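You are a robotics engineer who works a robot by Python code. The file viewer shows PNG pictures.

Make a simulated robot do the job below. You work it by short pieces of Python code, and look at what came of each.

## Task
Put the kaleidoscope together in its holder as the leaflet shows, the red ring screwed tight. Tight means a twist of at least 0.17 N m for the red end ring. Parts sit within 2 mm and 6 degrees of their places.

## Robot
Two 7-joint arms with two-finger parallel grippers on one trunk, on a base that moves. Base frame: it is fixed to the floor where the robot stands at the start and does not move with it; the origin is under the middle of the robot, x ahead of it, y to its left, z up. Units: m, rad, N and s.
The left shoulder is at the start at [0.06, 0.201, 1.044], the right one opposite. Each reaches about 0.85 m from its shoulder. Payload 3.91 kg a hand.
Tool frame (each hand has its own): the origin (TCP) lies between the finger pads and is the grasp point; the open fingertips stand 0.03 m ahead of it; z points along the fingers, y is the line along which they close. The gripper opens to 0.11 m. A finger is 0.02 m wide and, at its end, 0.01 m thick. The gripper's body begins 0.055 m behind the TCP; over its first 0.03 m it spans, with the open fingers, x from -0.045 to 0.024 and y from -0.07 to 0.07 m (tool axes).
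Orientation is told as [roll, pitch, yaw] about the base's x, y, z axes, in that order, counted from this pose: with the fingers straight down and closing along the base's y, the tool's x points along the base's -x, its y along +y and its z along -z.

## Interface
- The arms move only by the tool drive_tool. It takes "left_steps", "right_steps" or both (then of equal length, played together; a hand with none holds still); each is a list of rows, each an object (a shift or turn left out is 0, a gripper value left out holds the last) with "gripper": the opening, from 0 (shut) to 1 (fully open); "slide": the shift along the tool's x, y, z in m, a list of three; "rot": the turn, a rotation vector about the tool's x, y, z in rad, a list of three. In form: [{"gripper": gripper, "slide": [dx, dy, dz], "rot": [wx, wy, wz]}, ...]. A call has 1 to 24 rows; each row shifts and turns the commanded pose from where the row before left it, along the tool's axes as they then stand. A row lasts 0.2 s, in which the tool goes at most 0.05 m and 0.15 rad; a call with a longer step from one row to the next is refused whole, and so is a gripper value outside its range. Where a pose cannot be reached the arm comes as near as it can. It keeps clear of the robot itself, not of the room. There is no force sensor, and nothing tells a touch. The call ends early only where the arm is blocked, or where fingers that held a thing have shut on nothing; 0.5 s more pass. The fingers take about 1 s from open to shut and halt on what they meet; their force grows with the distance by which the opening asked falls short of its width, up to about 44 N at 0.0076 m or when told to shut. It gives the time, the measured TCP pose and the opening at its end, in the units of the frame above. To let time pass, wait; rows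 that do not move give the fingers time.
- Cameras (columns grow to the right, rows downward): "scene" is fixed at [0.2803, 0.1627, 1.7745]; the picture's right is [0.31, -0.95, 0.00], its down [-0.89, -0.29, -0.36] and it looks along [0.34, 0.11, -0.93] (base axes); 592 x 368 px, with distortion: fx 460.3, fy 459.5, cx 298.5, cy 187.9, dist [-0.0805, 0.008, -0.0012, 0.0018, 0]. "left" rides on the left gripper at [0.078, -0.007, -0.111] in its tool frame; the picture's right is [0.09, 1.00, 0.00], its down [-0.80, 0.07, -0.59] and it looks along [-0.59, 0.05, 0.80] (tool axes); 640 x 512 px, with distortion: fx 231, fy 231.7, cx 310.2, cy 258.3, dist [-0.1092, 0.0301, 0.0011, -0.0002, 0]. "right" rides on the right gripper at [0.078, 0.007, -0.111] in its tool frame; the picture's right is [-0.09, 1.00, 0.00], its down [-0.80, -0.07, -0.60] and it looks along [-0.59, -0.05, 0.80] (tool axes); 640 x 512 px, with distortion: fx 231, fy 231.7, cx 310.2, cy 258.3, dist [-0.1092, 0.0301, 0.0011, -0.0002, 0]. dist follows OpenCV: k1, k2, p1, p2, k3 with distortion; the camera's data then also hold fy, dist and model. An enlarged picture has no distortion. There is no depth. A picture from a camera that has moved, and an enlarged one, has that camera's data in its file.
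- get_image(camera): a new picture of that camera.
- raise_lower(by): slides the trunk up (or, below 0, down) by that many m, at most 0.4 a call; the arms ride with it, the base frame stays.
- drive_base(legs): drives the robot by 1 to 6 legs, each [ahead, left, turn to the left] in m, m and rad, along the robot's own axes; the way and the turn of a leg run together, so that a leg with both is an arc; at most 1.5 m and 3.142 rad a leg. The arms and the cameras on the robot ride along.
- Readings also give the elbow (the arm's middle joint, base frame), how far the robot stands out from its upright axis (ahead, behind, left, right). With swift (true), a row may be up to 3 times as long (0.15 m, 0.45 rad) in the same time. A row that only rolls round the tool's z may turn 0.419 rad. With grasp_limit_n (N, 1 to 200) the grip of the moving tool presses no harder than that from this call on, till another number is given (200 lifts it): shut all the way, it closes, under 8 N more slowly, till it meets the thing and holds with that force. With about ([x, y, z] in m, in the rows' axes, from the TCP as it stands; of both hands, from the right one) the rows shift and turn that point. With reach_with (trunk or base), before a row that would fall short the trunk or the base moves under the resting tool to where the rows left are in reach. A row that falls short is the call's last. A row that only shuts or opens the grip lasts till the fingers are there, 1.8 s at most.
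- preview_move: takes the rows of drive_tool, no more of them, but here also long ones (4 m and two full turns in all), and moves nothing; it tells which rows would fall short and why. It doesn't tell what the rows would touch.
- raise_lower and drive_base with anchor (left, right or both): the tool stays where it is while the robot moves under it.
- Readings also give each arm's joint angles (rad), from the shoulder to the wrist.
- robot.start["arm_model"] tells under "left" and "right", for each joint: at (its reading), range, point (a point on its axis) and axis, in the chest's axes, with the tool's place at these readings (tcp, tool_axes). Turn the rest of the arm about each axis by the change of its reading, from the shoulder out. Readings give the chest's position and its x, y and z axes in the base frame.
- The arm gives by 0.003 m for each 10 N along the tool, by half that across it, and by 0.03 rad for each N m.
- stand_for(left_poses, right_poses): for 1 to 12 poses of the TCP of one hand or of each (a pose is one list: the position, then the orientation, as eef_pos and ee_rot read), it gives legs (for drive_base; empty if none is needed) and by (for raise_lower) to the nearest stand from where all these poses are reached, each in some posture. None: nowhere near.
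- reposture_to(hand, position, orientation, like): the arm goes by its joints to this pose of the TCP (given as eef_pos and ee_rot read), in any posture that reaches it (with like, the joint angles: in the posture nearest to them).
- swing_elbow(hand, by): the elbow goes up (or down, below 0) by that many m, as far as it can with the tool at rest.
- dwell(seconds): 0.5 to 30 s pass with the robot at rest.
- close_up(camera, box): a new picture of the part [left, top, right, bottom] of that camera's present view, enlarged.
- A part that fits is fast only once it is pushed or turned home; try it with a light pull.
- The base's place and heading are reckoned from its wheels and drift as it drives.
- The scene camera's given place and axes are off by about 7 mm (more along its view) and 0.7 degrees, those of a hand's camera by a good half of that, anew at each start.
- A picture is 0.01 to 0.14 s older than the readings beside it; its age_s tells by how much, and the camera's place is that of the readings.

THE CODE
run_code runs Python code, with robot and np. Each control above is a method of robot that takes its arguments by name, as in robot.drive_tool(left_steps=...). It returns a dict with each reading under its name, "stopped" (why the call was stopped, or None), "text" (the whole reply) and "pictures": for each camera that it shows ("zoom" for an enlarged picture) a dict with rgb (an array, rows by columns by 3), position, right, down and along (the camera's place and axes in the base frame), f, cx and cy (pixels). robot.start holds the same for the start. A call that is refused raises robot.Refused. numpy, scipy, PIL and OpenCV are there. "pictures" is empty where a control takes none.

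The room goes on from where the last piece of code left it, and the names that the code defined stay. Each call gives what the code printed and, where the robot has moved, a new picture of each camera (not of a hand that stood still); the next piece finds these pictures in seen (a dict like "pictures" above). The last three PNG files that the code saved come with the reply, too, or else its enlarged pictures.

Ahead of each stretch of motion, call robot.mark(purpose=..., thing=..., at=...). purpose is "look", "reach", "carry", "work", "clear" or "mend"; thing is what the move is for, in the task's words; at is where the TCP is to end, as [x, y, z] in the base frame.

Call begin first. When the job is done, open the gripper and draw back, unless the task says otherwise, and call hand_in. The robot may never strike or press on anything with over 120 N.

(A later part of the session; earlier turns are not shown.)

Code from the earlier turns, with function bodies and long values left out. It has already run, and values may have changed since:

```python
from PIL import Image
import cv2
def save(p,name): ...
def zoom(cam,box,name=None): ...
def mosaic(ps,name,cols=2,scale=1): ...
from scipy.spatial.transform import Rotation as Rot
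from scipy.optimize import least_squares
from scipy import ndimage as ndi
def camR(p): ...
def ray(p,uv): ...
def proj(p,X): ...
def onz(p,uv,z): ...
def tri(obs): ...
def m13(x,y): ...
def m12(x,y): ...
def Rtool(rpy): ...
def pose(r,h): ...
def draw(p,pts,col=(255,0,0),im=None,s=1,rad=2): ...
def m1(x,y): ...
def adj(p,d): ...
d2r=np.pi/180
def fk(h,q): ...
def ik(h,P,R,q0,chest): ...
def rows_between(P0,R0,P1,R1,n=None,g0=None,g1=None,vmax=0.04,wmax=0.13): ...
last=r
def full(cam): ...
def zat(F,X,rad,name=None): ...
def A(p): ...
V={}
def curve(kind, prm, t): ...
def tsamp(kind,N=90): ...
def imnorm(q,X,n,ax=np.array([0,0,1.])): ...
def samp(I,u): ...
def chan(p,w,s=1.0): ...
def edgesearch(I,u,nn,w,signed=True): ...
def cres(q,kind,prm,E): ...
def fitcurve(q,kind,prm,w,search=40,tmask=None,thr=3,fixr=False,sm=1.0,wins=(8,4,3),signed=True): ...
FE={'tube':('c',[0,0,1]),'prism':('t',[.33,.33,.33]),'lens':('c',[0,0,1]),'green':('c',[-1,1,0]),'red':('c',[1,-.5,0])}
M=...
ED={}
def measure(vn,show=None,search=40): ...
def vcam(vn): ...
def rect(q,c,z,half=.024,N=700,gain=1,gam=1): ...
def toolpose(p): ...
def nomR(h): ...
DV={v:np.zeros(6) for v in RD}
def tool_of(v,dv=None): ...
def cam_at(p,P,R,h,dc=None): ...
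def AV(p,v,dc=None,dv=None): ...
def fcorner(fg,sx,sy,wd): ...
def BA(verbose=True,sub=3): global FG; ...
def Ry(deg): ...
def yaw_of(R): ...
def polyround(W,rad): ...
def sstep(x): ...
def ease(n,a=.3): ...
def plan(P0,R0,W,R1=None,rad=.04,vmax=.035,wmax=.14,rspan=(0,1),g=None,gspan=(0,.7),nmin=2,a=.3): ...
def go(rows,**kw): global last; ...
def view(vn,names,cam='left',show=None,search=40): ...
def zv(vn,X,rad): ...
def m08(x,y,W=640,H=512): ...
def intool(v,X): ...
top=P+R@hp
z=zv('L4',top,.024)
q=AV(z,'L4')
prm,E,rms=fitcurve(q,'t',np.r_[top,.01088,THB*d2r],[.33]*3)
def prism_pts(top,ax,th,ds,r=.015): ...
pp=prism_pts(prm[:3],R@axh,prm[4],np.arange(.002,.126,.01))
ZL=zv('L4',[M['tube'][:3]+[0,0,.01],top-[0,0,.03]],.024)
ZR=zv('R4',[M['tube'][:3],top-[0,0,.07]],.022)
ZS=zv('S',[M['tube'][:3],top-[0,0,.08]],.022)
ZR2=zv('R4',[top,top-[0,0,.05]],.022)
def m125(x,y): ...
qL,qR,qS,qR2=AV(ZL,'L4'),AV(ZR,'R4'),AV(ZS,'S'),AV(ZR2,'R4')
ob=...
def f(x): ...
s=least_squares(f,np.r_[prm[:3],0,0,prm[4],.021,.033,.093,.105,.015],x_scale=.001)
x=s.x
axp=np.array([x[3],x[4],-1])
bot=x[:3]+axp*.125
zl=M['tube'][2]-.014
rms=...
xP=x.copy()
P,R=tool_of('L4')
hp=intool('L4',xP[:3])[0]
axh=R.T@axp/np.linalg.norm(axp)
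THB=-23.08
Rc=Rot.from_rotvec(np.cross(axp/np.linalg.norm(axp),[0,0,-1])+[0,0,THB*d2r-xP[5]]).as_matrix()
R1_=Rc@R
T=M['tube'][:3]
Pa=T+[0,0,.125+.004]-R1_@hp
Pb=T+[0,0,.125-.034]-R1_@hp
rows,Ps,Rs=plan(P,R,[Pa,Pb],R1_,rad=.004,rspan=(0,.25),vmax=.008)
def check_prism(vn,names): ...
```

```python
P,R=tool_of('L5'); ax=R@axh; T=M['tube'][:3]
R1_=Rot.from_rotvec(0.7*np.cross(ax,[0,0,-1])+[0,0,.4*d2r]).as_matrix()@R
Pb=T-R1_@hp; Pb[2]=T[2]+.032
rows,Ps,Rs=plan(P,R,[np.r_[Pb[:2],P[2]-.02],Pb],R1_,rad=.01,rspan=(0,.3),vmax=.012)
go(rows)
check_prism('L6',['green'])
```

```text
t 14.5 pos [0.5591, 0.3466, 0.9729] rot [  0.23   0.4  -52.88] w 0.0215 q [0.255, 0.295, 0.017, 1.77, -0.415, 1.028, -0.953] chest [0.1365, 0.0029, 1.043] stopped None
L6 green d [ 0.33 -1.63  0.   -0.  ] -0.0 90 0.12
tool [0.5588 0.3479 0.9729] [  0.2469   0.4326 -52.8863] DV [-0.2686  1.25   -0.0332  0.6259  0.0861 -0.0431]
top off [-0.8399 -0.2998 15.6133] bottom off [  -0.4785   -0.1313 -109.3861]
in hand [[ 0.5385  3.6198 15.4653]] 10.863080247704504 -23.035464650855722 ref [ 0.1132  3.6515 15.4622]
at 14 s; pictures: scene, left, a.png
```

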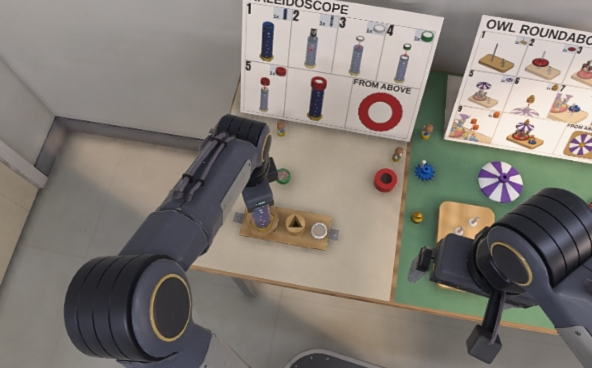

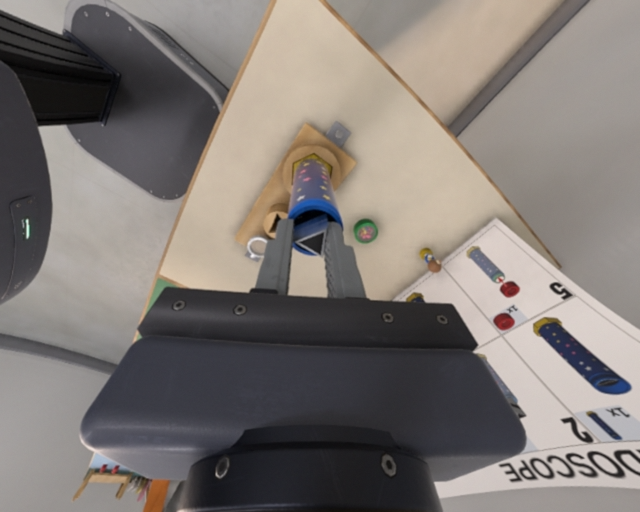

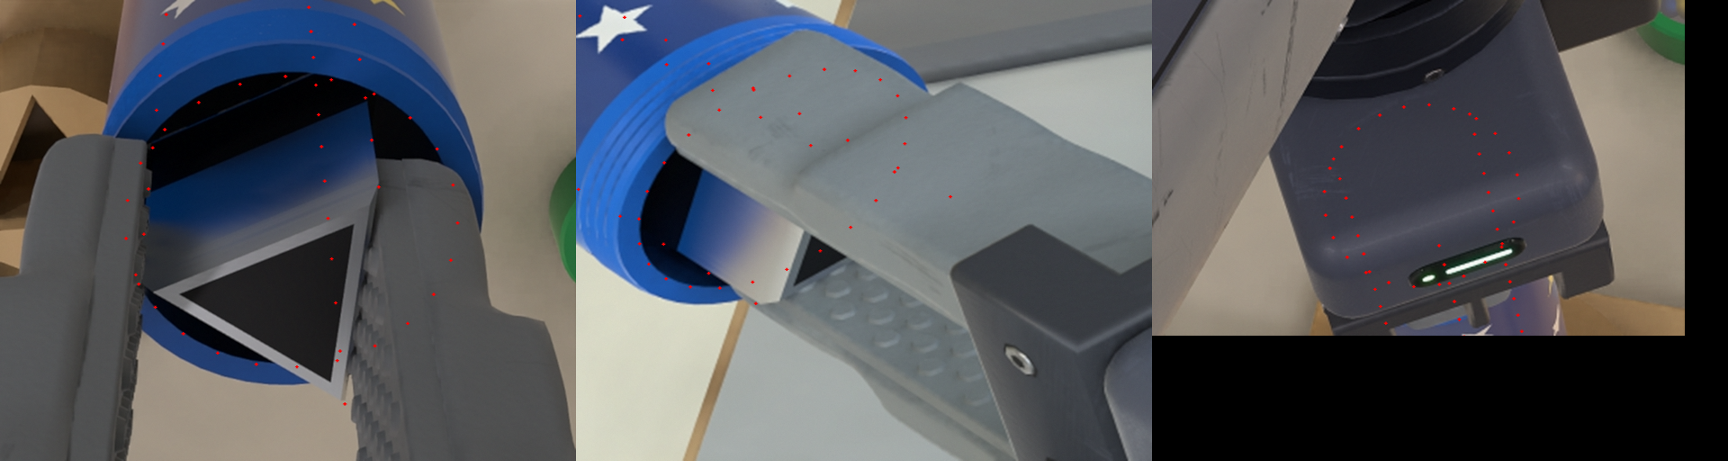

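```python
robot.mark(purpose='clear',thing='mirror prism',at=[float(x) for x in last['left_eef_pos']])
go([{'gripper':0.45}])
def addf(n,base): FE[n]=FE[base]; M[n]=M[base].copy()
addf('tube2','tube')
view('L7',['tube2','green'],show='a.png'); view('R7',['tube2','lens','green','red'],cam='right',show='b.png'); BA(False)
print((M['tube2']-M['tube'])*1000)
```

```text
t 15.2 pos [0.5593, 0.3471, 0.973] rot [  0.11   0.4  -52.88] w 0.0498 q [0.257, 0.297, 0.017, 1.768, -0.415, 1.03, -0.955] chest [0.1365, 0.0029, 1.043] stopped None
L7 tube2 d [-0.52 -1.37  0.    0.05] -0.0 87 0.2
L7 green d [ 0.14 -1.47  0.    0.02] 0.0 55 0.14
R7 tube2 d [-0.34  0.57  0.    0.03] -0.0 47 0.26
R7 lens d [ 0.21  0.39  0.   -0.03] -0.0 90 0.14
R7 green d [ 0.18  0.4   0.   -0.  ] 0.0 90 0.09
R7 red d [ 0.3   0.47  0.   -0.01] -0.0 89 0.21
[-0.6166 -0.0684  0.3101  0.0167  0.    ]
at 15 s; pictures: scene, left, a.png, b.png
```

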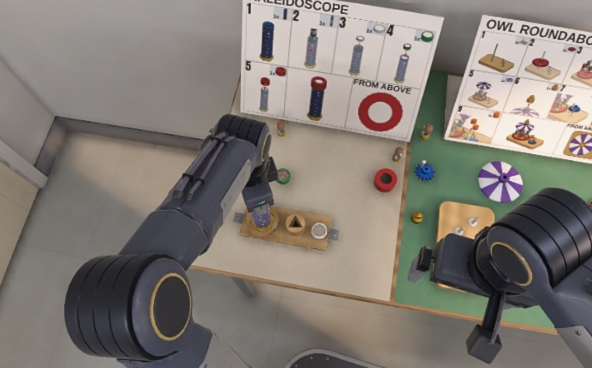

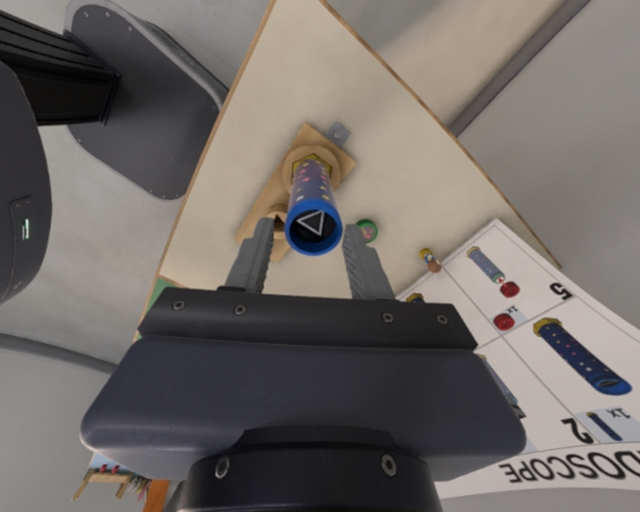

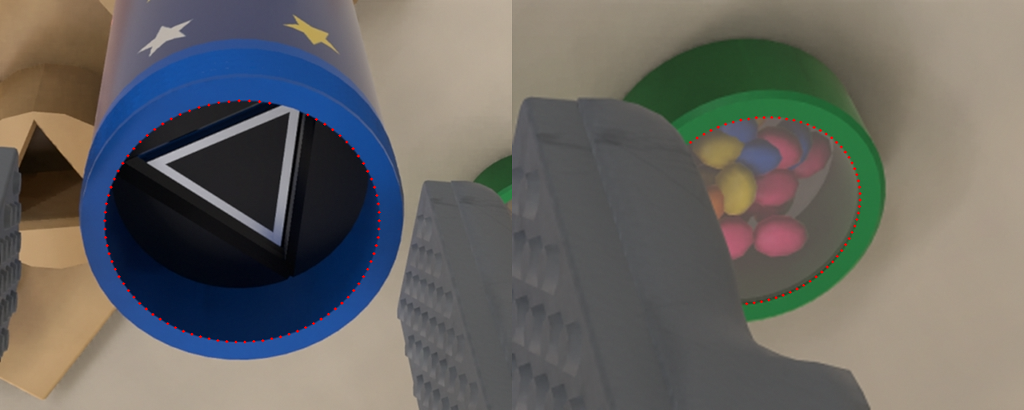

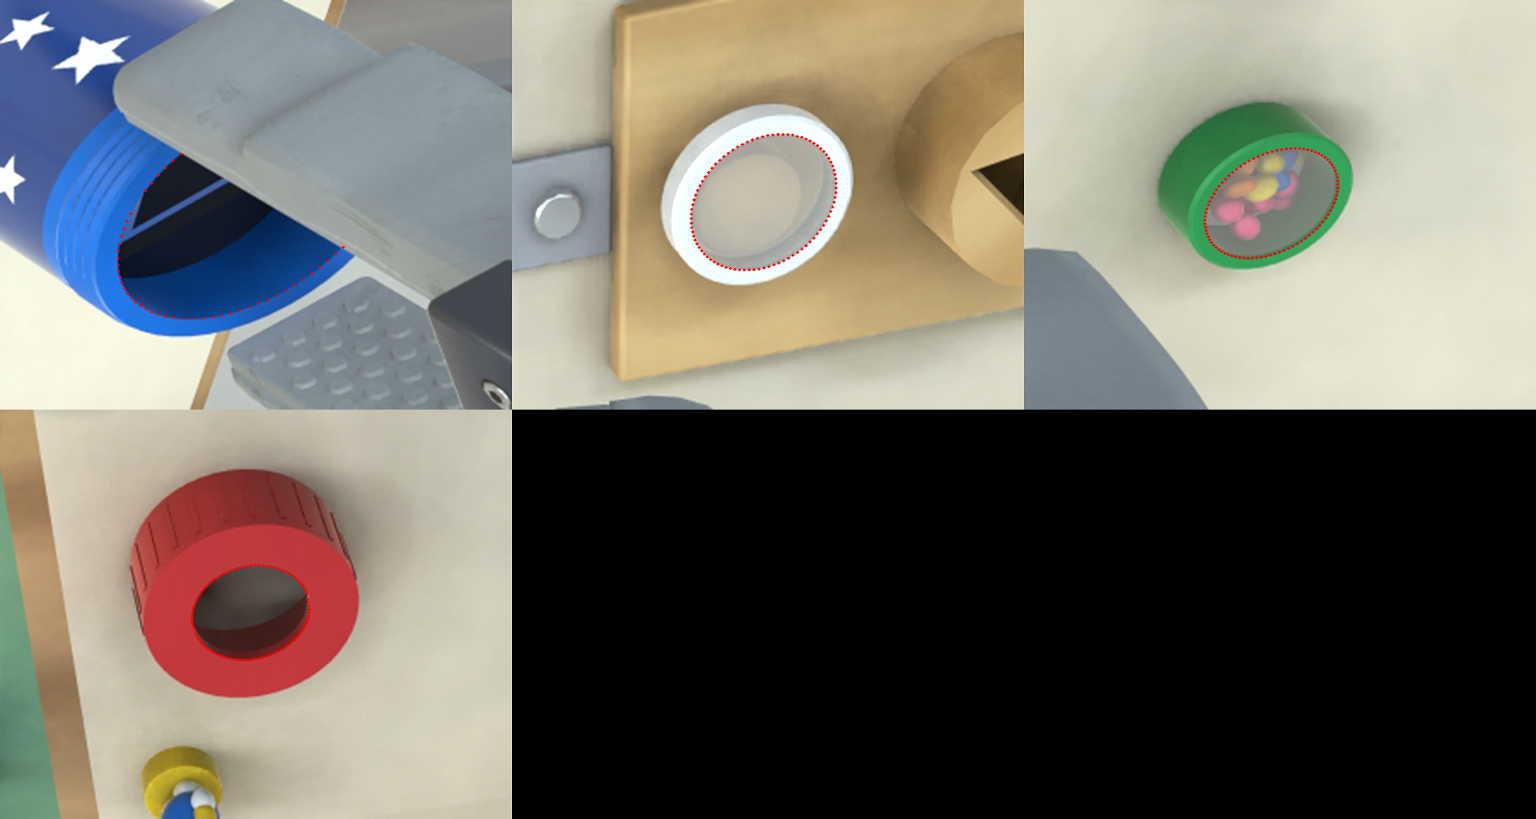

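```python
q=AV(V['L7']['tube2'],'L7')
for d in(.014,.015,.016):
    prm,E,rms=fitcurve(q,'t',np.r_[M['tube2'][:3]-[0,0,d],.01088,THB*d2r],[.33]*3); print(d,(prm[:2]-M['tube2'][:2])*1000,prm[3]*1000,prm[4]/d2r)
def unwrap(q,c,r,zs,az0,half=60,N=500):
    a=az0+np.linspace(-half,half,N)*d2r; aa,zz=np.meshgrid(a,zs)
    u=proj(q,np.c_[c[0]+r*np.cos(aa.ravel()),c[1]+r*np.sin(aa.ravel()),c[2]-zz.ravel()]).reshape(len(zs),N,2).astype(np.float32)
    return cv2.remap(q['rgb'],u[...,0],u[...,1],cv2.INTER_CUBIC)
def radial(q,c,az,rs,z=0,half=25):
    a=az+np.linspace(-half,half,30)*d2r; aa,rr=np.meshgrid(a,rs)
    u=proj(q,np.c_[c[0]+rr.ravel()*np.cos(aa.ravel()),c[1]+rr.ravel()*np.sin(aa.ravel()),np.full(aa.size,c[2]-z)]).reshape(len(rs),30,2).astype(np.float32)
    return cv2.remap(q['rgb'],u[...,0],u[...,1],cv2.INTER_CUBIC).astype(float).mean(1)
from scipy.signal import find_peaks
def peaks(prof,xs,h=.8):
    g=np.linalg.norm(np.gradient(ndi.gaussian_filter1d(prof,1,axis=0),axis=0),axis=1); k,_=find_peaks(g,height=h,prominence=h/2); return [(round(xs[i]*1000,2),round(g[i],1)) for i in k]
rs=np.arange(.0145,.045,.00005)
for n in('lens','green','red'):
  for vn in('L1','L2','L3','L4','L5','R1','S'):
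    if n not in V[vn]: continue
    q=AV(V[vn][n],vn); d=q['position']-M[n][:3]; az=np.arctan2(d[1],d[0]); tn=np.hypot(*d[:2])/d[2]
    rr=rs[rs<{'lens':.022,'green':.032,'red':.045}[n]]
    print(n,vn,'tan',round(tn,3),'far',[float(a) for a,b in peaks(radial(q,M[n],az+np.pi,rr,half=8),rr)],'side',[float(a) for a,b in peaks(radial(q,M[n],az+np.pi/2,rr,half=5),rr)],'near',[float(a) for a,b in peaks(radial(q,M[n],az,rr,half=8),rr)])
```

```text
0.014 [-0.6074  1.2079] 10.782797957258676 -23.298429906144563
0.015 [-0.2424  0.8479] 10.851291141302594 -23.28268175350427
0.016 [0.1215 0.4892] 10.919619772406422 -23.30149720804462
lens L1 tan 0.439 far [16.6, 17.05, 17.45] side [17.4] near [16.6, 17.75, 20.2]
lens L2 tan 0.395 far [17.05] side [16.6, 17.4, 20.25, 21.35] near [16.6, 17.7, 19.75]
lens L3 tan 0.441 far [17.0] side [16.6, 17.4, 18.2, 18.95, 19.9, 20.95] near [16.6, 17.75, 20.0]
lens L4 tan 0.495 far [16.45, 17.0, 17.5, 19.65] side [17.4] near [16.65, 17.85, 20.65]
lens L5 tan 0.556 far [16.45, 16.95, 17.45, 18.45] side [17.4] near [16.65, 17.85, 21.05, 21.45]
lens R1 tan 0.593 far [16.75] side [16.6, 17.45] near [16.6, 17.95, 21.4]
lens S tan 0.305 far [16.55, 17.15] side [16.95, 17.5, 20.85, 21.95] near [17.65, 18.1, 19.45, 19.95, 21.55]
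green L1 tan 0.451 far [17.05] side [16.6, 17.35] near [16.55, 17.7, 23.35]
green L4 tan 0.455 far [17.0] side [16.6, 17.35] near [16.6, 17.75, 23.45, 25.45]
green L5 tan 0.512 far [16.95] side [16.6, 17.35] near [16.6, 17.8, 24.15]
green R1 tan 0.895 far [16.65] side [16.5, 17.35, 20.95] near [16.5, 18.1, 30.05]
green S tan 0.443 far [17.05, 30.2, 30.45] side [16.55, 17.35] near [17.75, 23.75, 24.45, 25.4]
red L1 tan 0.893 far [25.5, 27.55] side [25.5, 38.6, 40.65, 42.65, 43.6, 44.2, 44.6] near [25.55, 44.05]
red L4 tan 0.929 far [25.5, 37.7] side [22.05, 22.8, 23.2, 23.5, 23.9, 24.35, 27.85, 28.35, 29.75, 44.45] near [25.5, 44.8]
red R1 tan 0.772 far [25.5] side [25.5, 43.45] near [25.5, 41.7]
red S tan 0.472 far [25.5, 38.05] side [25.8, 39.95] near [25.6, 35.9, 39.75]
at 15 s; pictures: none, as the robot has not moved
```

```python
P,R=tool_of('L7'); Rg=Ry(-53)
Pg=M['lens'][:3]+[0,0,.03-.0045]
Ph=Pg+[0,0,.02]
rows,Ps,Rs=plan(P,R,[P+[0,0,.022],np.r_[Pg[:2],P[2]+.018],Ph],Rg,rad=[.018,.05],vmax=.035)
print(Ps)
robot.mark(purpose='reach',thing='white lens',at=[float(x) for x in Pg])
go(rows)
view('L8',['lens'],show='a.png'); BA(False)
print(intool('L8',M['lens'][:3])*1000, yaw_of(tool_of('L8')[1]),DV['L8']*1000)
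```

```text
[[0.5592 0.3481 0.9731]
 [0.5593 0.3479 0.9805]
 [0.5604 0.3385 0.9935]
 [0.5635 0.3119 0.994 ]
 [0.5673 0.2802 0.9929]
 [0.571  0.2489 0.9881]
 [0.5736 0.2271 0.9661]
 [0.5741 0.2229 0.9346]
 [0.5741 0.2229 0.9026]
 [0.5741 0.2229 0.8757]
 [0.5741 0.2229 0.8586]
 [0.5741 0.2229 0.8512]]
t 17.9 pos [0.5744, 0.2218, 0.8529] rot [ -0.06   0.   -52.83] w 0.0498 q [0.045, 0.623, 0.009, 1.902, -0.583, 0.688, -0.489] chest [0.1367, 0.0027, 1.043] stopped None
L8 lens d [ 0.54 -1.04  0.    0.13] 0.0 90 0.16
[[ 0.5436  0.1829 45.8065]] [ -0.0405   0.1011 -52.8586] [-0.0002  0.4166 -1.1228  1.5836  0.8331 -0.5568]
at 18 s; pictures: scene, left, a.png
```

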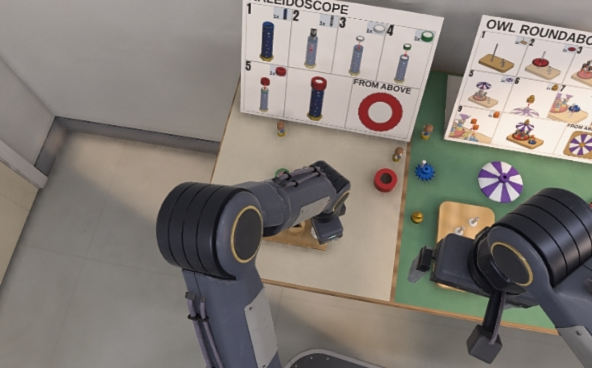

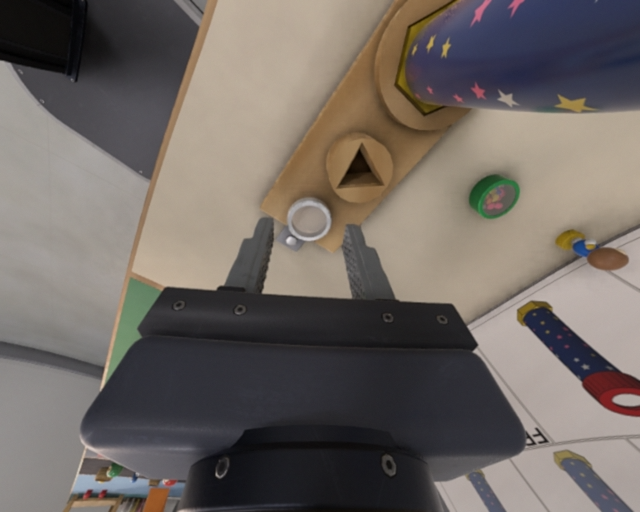

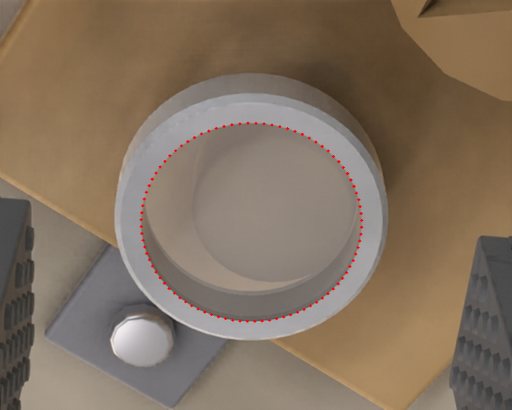

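```python
view('L8',['lens','green']); BA(False)
print(intool('L8',M['lens'][:3])*1000, yaw_of(tool_of('L8')[1]),DV['L8']*1000, M['lens']*1000)
P,R=tool_of('L8'); Rg=Ry(-52.9); Pg=M['lens'][:3]-Rg@np.array([-.0003,0,.0255])
rows,Ps,Rs=plan(P,R,[Pg],Rg,vmax=.008,g=(.45,.40),gspan=(0,.3))
go(rows)
view('L9',['lens','green'],show='a.png'); BA(False)
print(intool('L9',M['lens'][:3])*1000, yaw_of(tool_of('L9')[1]),DV['L9']*1000)
```

```text
L8 lens d [ 0.44 -0.92  0.    0.11] -0.0 90 0.15
L8 green d [ 0.57 -0.12  0.    0.04] -0.0 90 0.2
[[ 0.5138  0.1946 45.8291]] [  0.0334   0.1276 -52.9049] [-0.054   0.3862 -1.1177  2.7303  0.0829 -1.366 ] [574.1511 222.8108 805.9546  13.949   -0.    ]
t 19.0 pos [0.5737, 0.2229, 0.8309] rot [ -0.29   0.29 -52.94] w 0.0437 q [0.049, 0.674, -0.01, 1.904, -0.606, 0.635, -0.473] chest [0.1368, 0.0027, 1.043] stopped None
L9 lens d [-0.55  0.99  0.   -0.09] -0.0 88 0.25
L9 green d [-1.75 -0.14  0.   -0.16] -0.0 90 0.2
[[-0.0484  0.658  25.935 ]] [ -0.0999   0.2709 -52.9011] [ 0.1088 -0.5104  0.8109  1.7455 -2.762   0.6855]
at 19 s; pictures: scene, left, a.png
```

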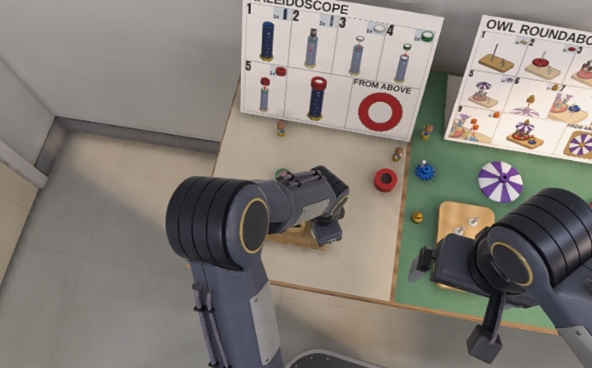

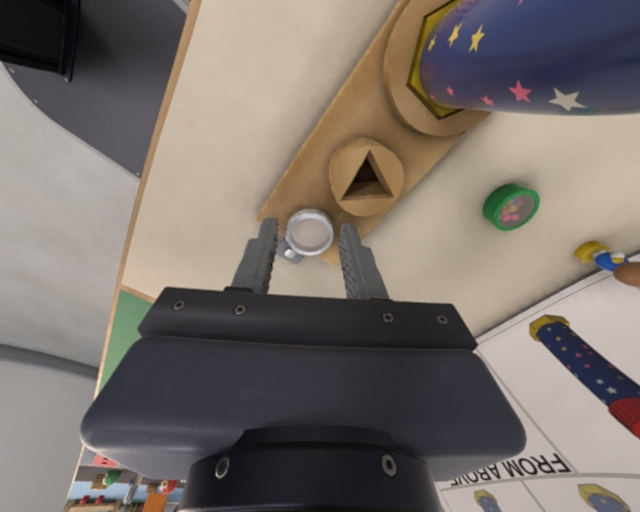

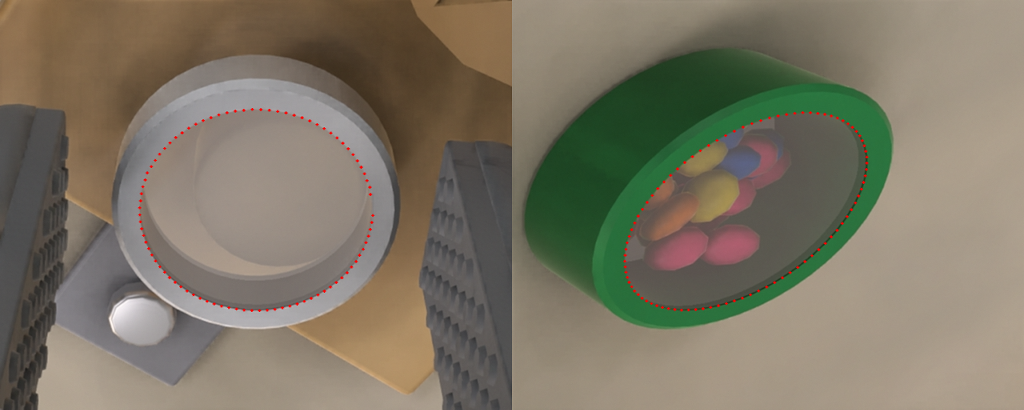

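```python
go([{'slide':[0,.0005,.0004],'gripper':.37},{'gripper':0.0}],grasp_limit_n=10)
def circ3(c,ax,r,t):
    ax=ax/np.linalg.norm(ax); e1=np.array([1.,0,0]); e1-=ax*(e1@ax); e1/=np.linalg.norm(e1); e2=np.cross(ax,e1)
    n=np.cos(2*np.pi*t)[:,None]*e1+np.sin(2*np.pi*t)[:,None]*e2; return c+r*n,n
def cres3(q,c,ax,r,E):
    ax=ax/np.linalg.norm(ax); d=ray(q,E); X=q['position']+d*(((c-q['position'])@ax)/(d@ax))[:,None]
    n=X-c; n/=np.linalg.norm(n,axis=1,keepdims=True); u,nn=imnorm(q,c+r*n,n,ax); return np.sum((E-u)*nn,1)
def held(vn,n,h,show=None,rad=.026,search=30):
    P,R=tool_of(vn); c=P+R@h; z=zv(vn,c,rad); q=AV(z,vn)
    prm,E,rms=fitcurve(q,'c',np.r_[c,M[n][3],0],FE[n][1],search=search)
    s=least_squares(lambda x:cres3(q,x[:3],np.r_[x[3:5],1],M[n][3],E),np.r_[prm[:3],0,0],x_scale=.001,loss='cauchy',f_scale=.5); x=s.x
    print('held',n,'tool',intool(vn,x[:3])[0]*1000,'world',x[:3]*1000,'tilt deg',x[3:]/d2r,len(E),round(np.std(s.fun),2))
    if show: Image.fromarray(draw(q,circ3(x[:3],np.r_[x[3:],1],M[n][3],np.arange(40)/40)[0],s=1.4,rad=1.2)).save(show)
    return x[:3],np.r_[x[3:],1]/np.linalg.norm(np.r_[x[3:],1])
view('L10',['green']); BA(False)
c,ax=held('L10','lens',np.array([0,0,.0255]),'a.png')
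```

```text
t 20.4 pos [0.5739, 0.2221, 0.8314] rot [ -0.11   0.   -52.88] w 0.0336 q [0.054, 0.674, -0.007, 1.902, -0.602, 0.634, -0.478] chest [0.1368, 0.0027, 1.043] stopped None
L10 green d [-0.76 -0.46  0.   -0.02] -0.0 90 0.13
held lens tool [ 0.0561 -0.1837 24.536 ] world [574.0737 222.4108 807.1898] tilt deg [-0.207  -0.8414] 65 0.28
at 20 s; pictures: scene, left, a.png
```

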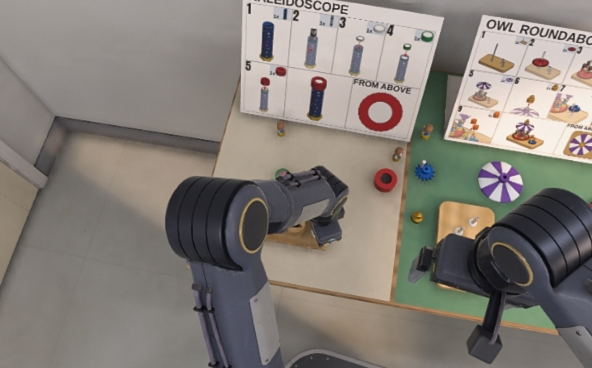

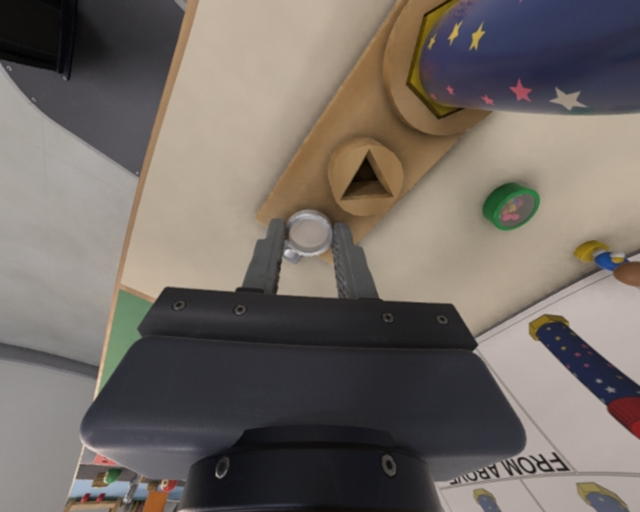

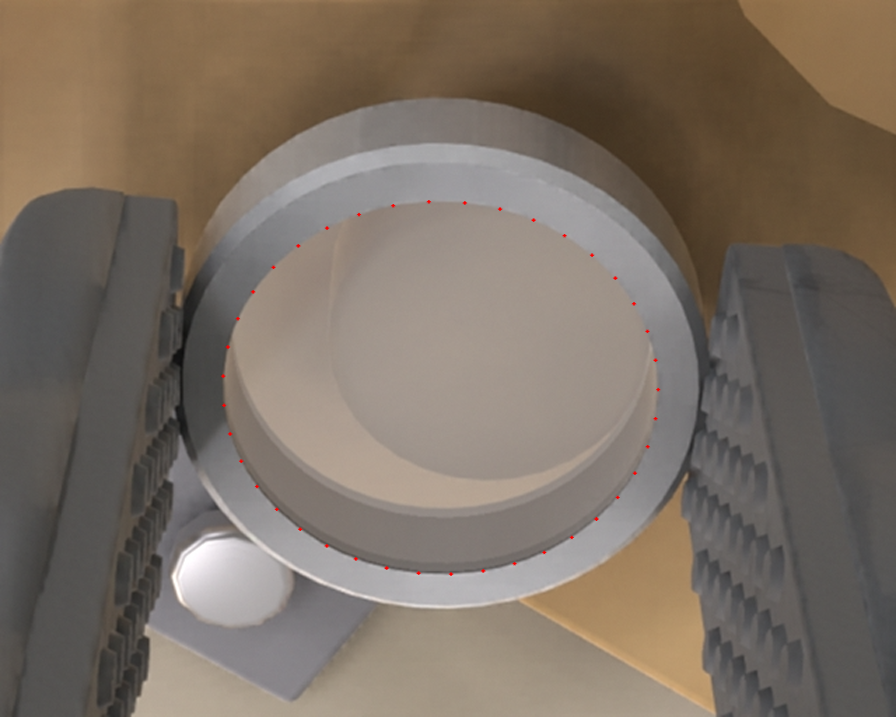

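```python
P,R=tool_of('L10'); hl=np.array([-.0004,-.0001,.0255]); T=M['tube2'][:3]
Rg=Ry(-52.9); P1=T+[0,0,.008+.008]-Rg@hl
rows,Ps,Rs=plan(P,R,[np.r_[P[:2],P1[2]+.016],P1+[0,0,.016],P1],Rg,rad=[.05,.018],vmax=.035)
print(Ps)
robot.mark(purpose='carry',thing='white lens',at=[float(P1[0]),float(P1[1]),0.9725])
go(rows)
view('L11',['green']); view('R11',['green','red'],cam='right'); BA(False)
c,ax=held('L11','lens',hl,'a.png',rad=.032)
ZR=zv('R11',[T,T+[0,0,.015]],.026); Image.fromarray(draw(AV(ZR,'R11'),np.r_[curve('c',M['tube2'],np.arange(30)/30)[0],circ3(c,ax,.014,np.arange(30)/30)[0]],s=1.4,rad=1.2)).save('b.png')
print(T)
```

```text
[[0.5743 0.2225 0.8317]
 [0.5743 0.2225 0.8387]
 [0.5743 0.2225 0.8546]
 [0.5743 0.2225 0.8795]
 [0.5743 0.2225 0.9115]
 [0.5743 0.2225 0.9435]
 [0.5739 0.227  0.975 ]
 [0.5716 0.2495 0.9962]
 [0.5685 0.281  0.9997]
 [0.5653 0.3129 0.9997]
 [0.5628 0.3376 0.9994]
 [0.5616 0.3498 0.9906]
 [0.5615 0.3509 0.9837]]
t 23.2 pos [0.562, 0.35, 0.9832] rot [ -0.23   0.   -52.88] w 0.0336 q [0.258, 0.286, 0.016, 1.742, -0.393, 1.063, -0.981] chest [0.1365, 0.0029, 1.043] stopped None
L11 green d [ 1.07 -1.05  0.    0.02] -0.0 90 0.16
R11 green d [-0.13  0.27  0.   -0.01] -0.0 90 0.09
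R11 red d [-0.01  0.39  0.   -0.01] 0.0 90 0.23
held lens tool [-0.0902 -0.1737 24.9215] world [561.1559 350.6491 957.8738] tilt deg [-0.2388 -0.6387] 77 0.15
[0.5617 0.3505 0.9422]
at 23 s; pictures: scene, left, a.png, b.png
```

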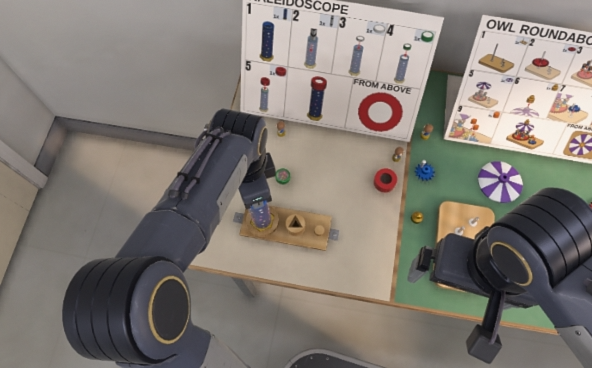

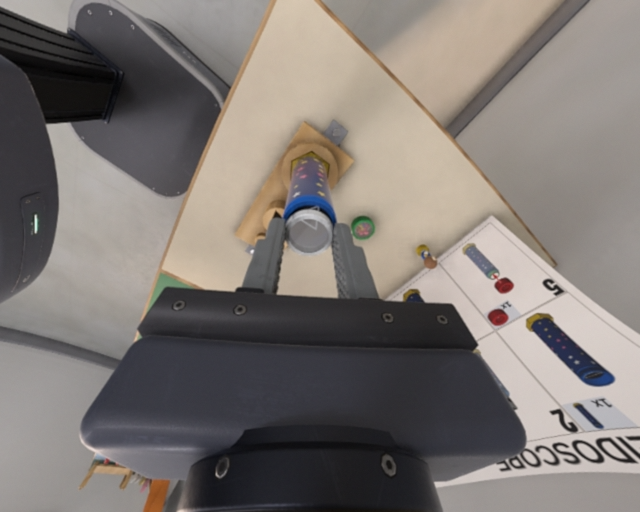

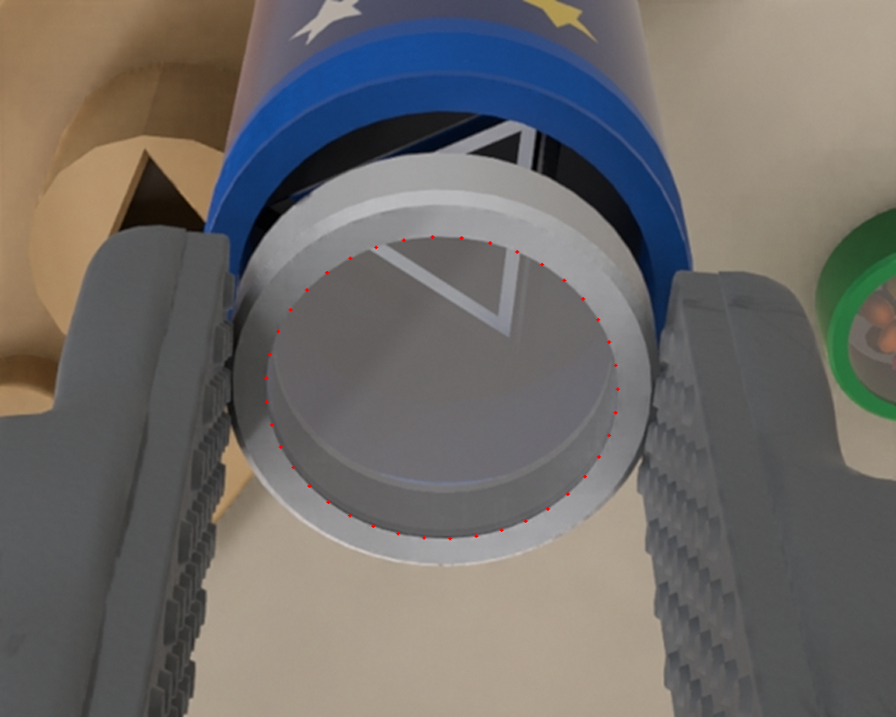

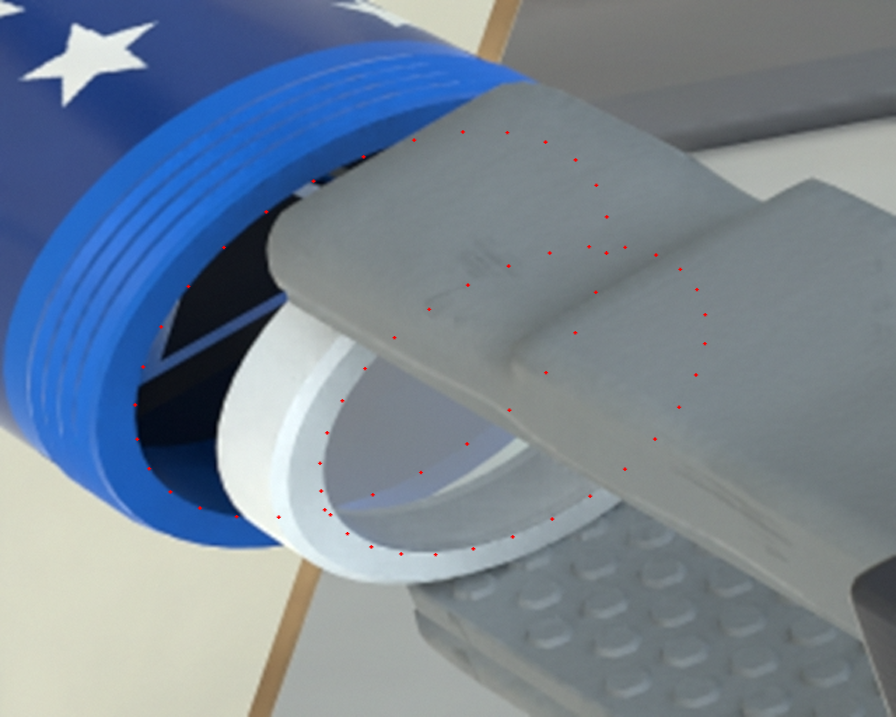

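```python
def arc(a,h): return lambda t: np.abs((t*360-a+180)%360-180)<h
def addarc(vn,n,a,h,show=None):
    z=zv(vn,M[n][:3],.028); V[vn][n]=z; q=AV(z,vn)
    prm,E,rms=fitcurve(q,'c',M[n],FE[n][1],search=20,tmask=arc(a,h),fixr=True); ED[vn,n]=E; print(vn,n,((prm-M[n])[:2]*1000).round(2),len(E),round(rms,2))
    return draw(q,onz(q,E,prm[2]),rad=1.2)
def two(vl,vr,n,c,arcR=(-25,85),arcL=(0,181)):
    obs=[];ims=[]
    for vn,a in((vl,arcL),(vr,arcR)):
        q=AV(zv(vn,c,.026),vn); prm,E,rms=fitcurve(q,'c',np.r_[c,M[n][3],0],FE[n][1],search=10,tmask=arc(*a),fixr=vn==vr); obs.append((q,E)); ims.append(draw(q,onz(q,E,prm[2]),rad=1.2))
    s=least_squares(lambda x:np.concatenate([cres3(q,x[:3],np.r_[x[3:5],1],x[5],E) for q,E in obs]),np.r_[c,0,0,M[n][3]],x_scale=.001,loss='cauchy',f_scale=.5); x=s.x
    print('two',n,'tool',intool(vl,x[:3])[0]*1000,'world',x[:3]*1000,'tilt',x[3:5]/d2r,'r',x[5]*1000,np.std(s.fun))
    return x[:3],np.r_[x[3:5],1],ims
i1=addarc('L11','tube2',127,65); i2=addarc('R11','tube2',290,50); BA(False)
c,ax,ims=two('L11','R11','lens',tool_of('L11')[0]+tool_of('L11')[1]@hl)
print('off',(c-M['tube2'][:3])*1000, DV['L11']*1000)
mosaic([i1,i2]+ims,'a.png',scale=.8)
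```

```text
L11 tube2 [ 0.23 -0.15] 30 0.16
R11 tube2 [-0.04  0.07] 23 0.3
two lens tool [-0.0664 -0.1721 24.84  ] world [560.9681 350.7646 957.8816] tilt [-0.3573 -0.6267] r 13.951223115916896 0.21394175572527477
off [-0.7749  0.3342 15.6284] [-0.8714  0.9995 -0.4794 -0.7343 -0.6429 -0.0402]
at 23 s; pictures: a.png
```

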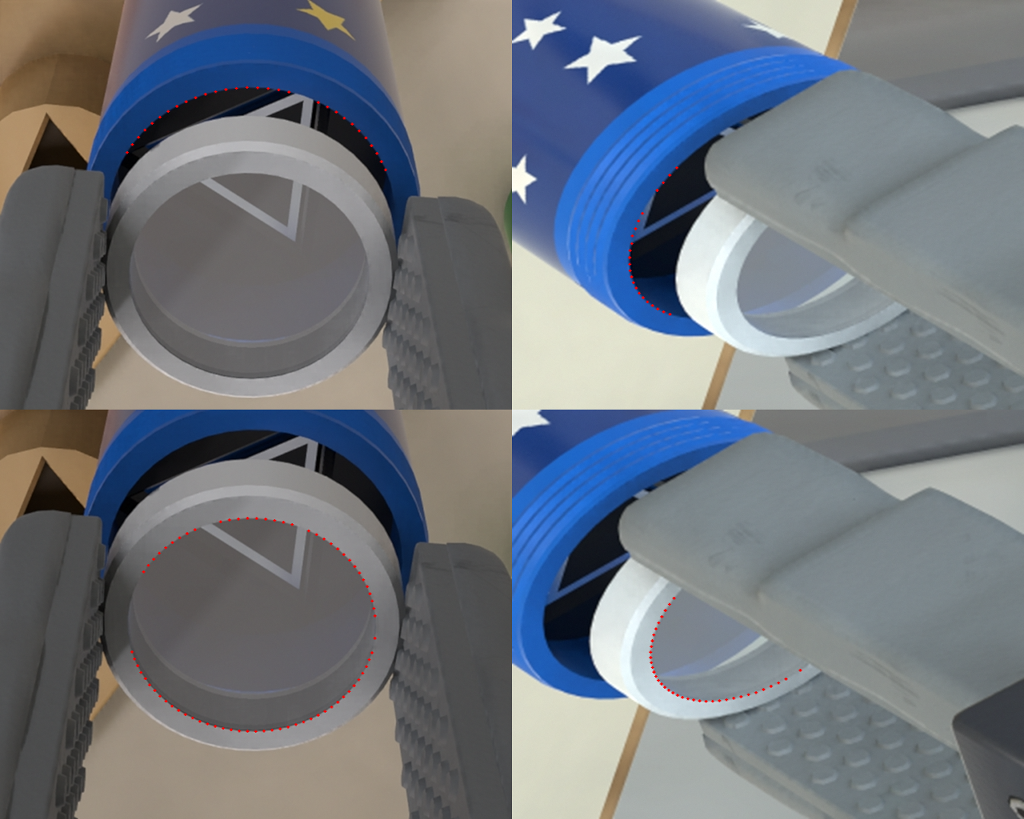

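```python
P,R=tool_of('L11'); hl=intool('L11',c)[0]
d=np.array([.0007,-.00035,0])
rows,Ps,Rs=plan(P,R,[P+d+[0,0,-.004],P+d+[0,0,-.0099]],R,rad=.002,vmax=.003)
go(rows)
view('L12',['green']); view('R12',['green','red'],cam='right'); BA(False)
i1=addarc('L12','tube2',127,60); i2=addarc('R12','tube2',280,35); BA(False)
c,ax,ims=two('L12','R12','lens',tool_of('L12')[0]+tool_of('L12')[1]@hl)
print('off',(c-M['tube2'][:3])*1000, DV['L12']*1000)
mosaic([V['L12']['tube2'],V['R12']['tube2']],'a.png',scale=1.2)
```

```text
t 24.5 pos [0.5619, 0.3533, 0.9718] rot [ -0.11   0.   -52.88] w 0.0336 q [0.264, 0.304, 0.01, 1.752, -0.398, 1.033, -0.979] chest [0.1365, 0.0029, 1.043] stopped None
L12 green d [-0.54  2.26  0.   -0.03] -0.0 90 0.18
R12 green d [-0.21  0.33  0.   -0.01] -0.0 90 0.08
R12 red d [-0.1   0.42  0.   -0.01] 0.0 89 0.2
L12 tube2 [-0.05  1.12] 18 0.67
R12 tube2 [-0.1   0.08] 18 0.17
two lens tool [ 0.01   -0.1798 24.5792] world [561.8869 351.0748 947.9247] tilt [-0.3812 -0.7157] r 13.924064473099186 0.2565831573273866
off [-0.0274  0.3454  5.9454] [ 0.1849 -2.0914  0.7034 -0.1365  0.3899  1.4207]
at 25 s; pictures: scene, left, a.png
```

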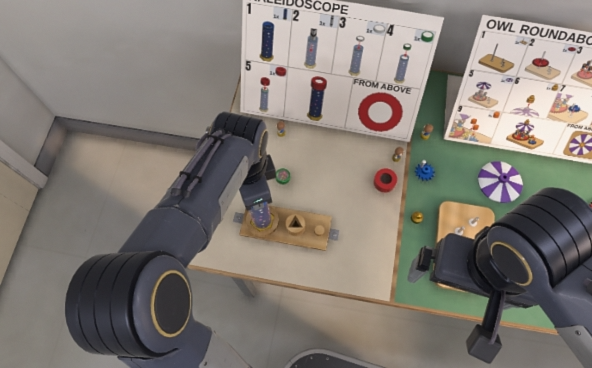

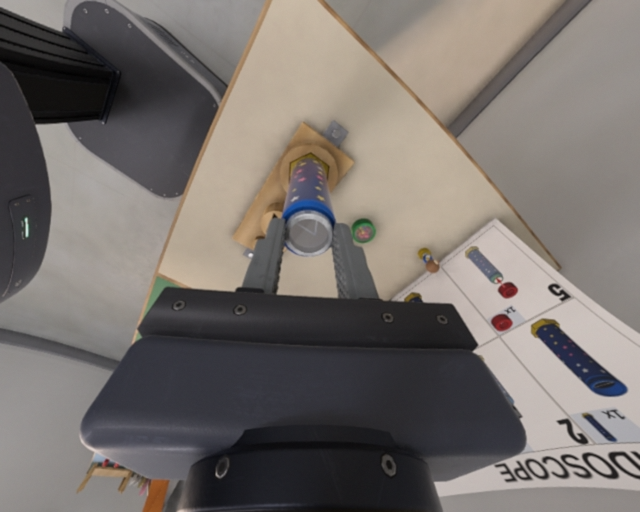

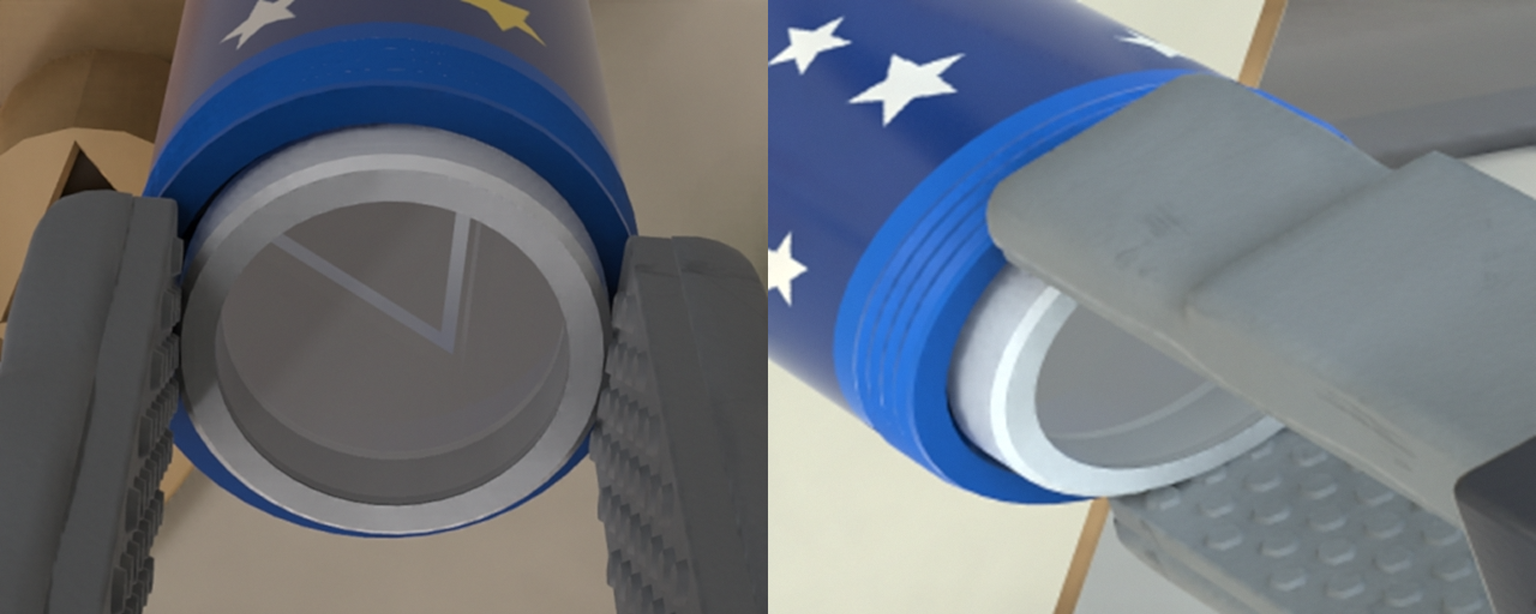

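```python
ED.pop(('L12','tube2')); ED.pop(('R12','tube2'))
robot.mark(purpose='clear',thing='white lens',at=[float(x) for x in last['left_eef_pos']])
go([{'gripper':0.47}])
BA(False); addf('tube3','tube2')
view('L13',['tube3','green'],show='a.png'); view('R13',['tube3','green','red'],cam='right'); BA(False)
print((M['tube3']-M['tube'])*1000)
q=AV(V['L13']['tube3'],'L13')
for d in(.005,.006,.007):
    prm,E,rms=fitcurve(q,'c',np.r_[M['tube3'][:3]-[0,0,d],.01395,0],[1,0,0],search=15,tmask=arc(307,120)); print(d,(prm[:2]-M['tube3'][:2])*1000,prm[3]*1000,len(E),rms)
mosaic([V['L13']['tube3'],V['R13']['tube3']],'a.png',scale=1.1)
```

```text
t 25.3 pos [0.5619, 0.3532, 0.9721] rot [  0.    -0.17 -52.94] w 0.0516 q [0.264, 0.3, 0.01, 1.754, -0.398, 1.03, -0.979] chest [0.1365, 0.0029, 1.043] stopped None
L13 tube3 d [-0.47  2.19  0.   -0.14] 0.0 73 0.35
L13 green d [-0.48  1.8   0.   -0.03] 0.0 47 0.13
R13 tube3 d [-0.06  0.26  0.   -0.13] 0.0 45 0.52
R13 green d [-0.19  0.26  0.   -0.  ] 0.0 90 0.07
R13 red d [-0.1   0.36  0.   -0.01] 0.0 90 0.22
[-0.4439  0.4545 -0.2426 -0.0174  0.    ]
0.005 [-0.4447 -0.4409] 13.90846642971826 51 0.23384213175222673
0.006 [-0.0703 -0.8674] 14.000342549487609 51 0.24219024165948683
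0.007 [ 0.304  -1.2955] 14.093445722220679 51 0.23136444451616267
at 25 s; pictures: scene, left, a.png
```

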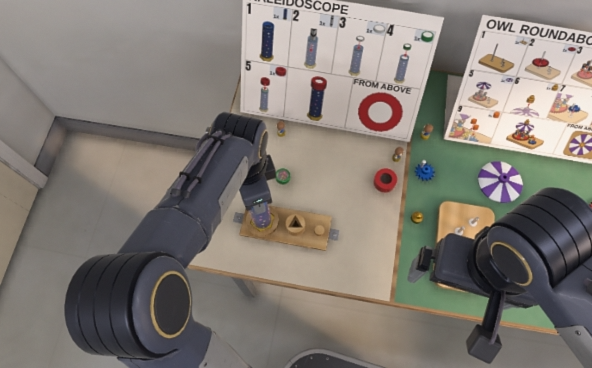

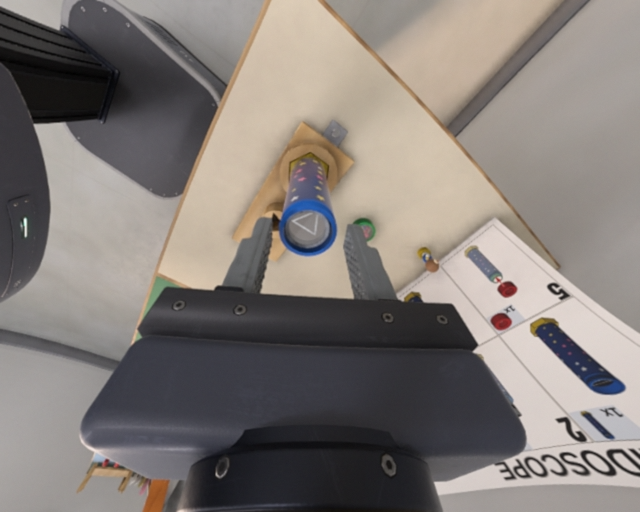

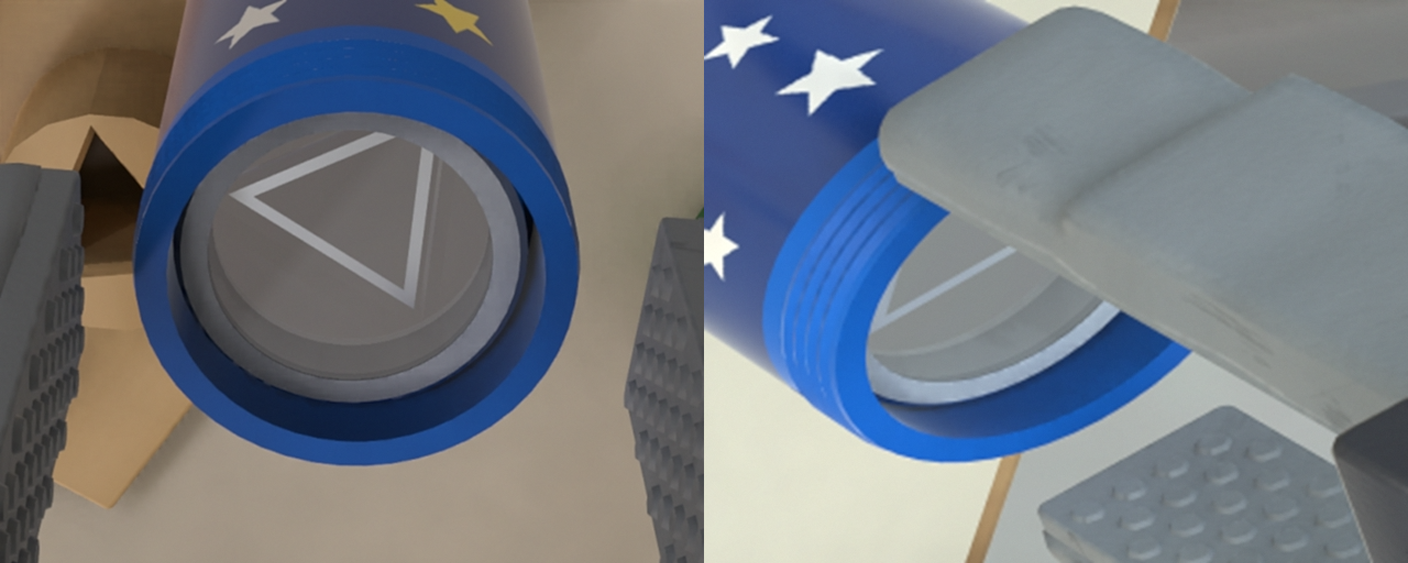

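```python
FE['tube3']=('c',[-1,0,1])
view('L13',['tube3','green']); view('R13',['tube3','green','red'],cam='right'); BA(False); print((M['tube3']-M['tube'])*1000)
FE['lens2']=('c',[1,0,0]); M['lens2']=M['lens'].copy()
c,ax,ims=two('L13','R13','lens2',M['tube3'][:3]-[0,0.0003,.006],arcR=(0,40),arcL=(307,135))
print((c-M['tube3'][:3])*1000); mosaic(ims,'a.png')
```

```text
L13 tube3 d [-0.46  1.29  0.   -0.02] 0.0 90 0.2
L13 green d [-0.48  1.64  0.   -0.04] -0.0 47 0.12
R13 tube3 d [-0.09  0.19  0.    0.1 ] 0.0 48 0.2
R13 green d [-0.18  0.29  0.   -0.  ] -0.0 90 0.07
R13 red d [-0.1   0.39  0.   -0.  ] 0.0 89 0.21
[-0.4297  0.3547 -0.1278  0.0598 -0.    ]
two lens2 tool [-1.4093 -1.2417 37.0969] world [562.0166 350.1611 935.819 ] tilt [ 0.4779 -0.1296] r 14.030067170061061 0.2356439134249873
[-0.0613 -0.8003 -5.8791]
at 25 s; pictures: a.png
```

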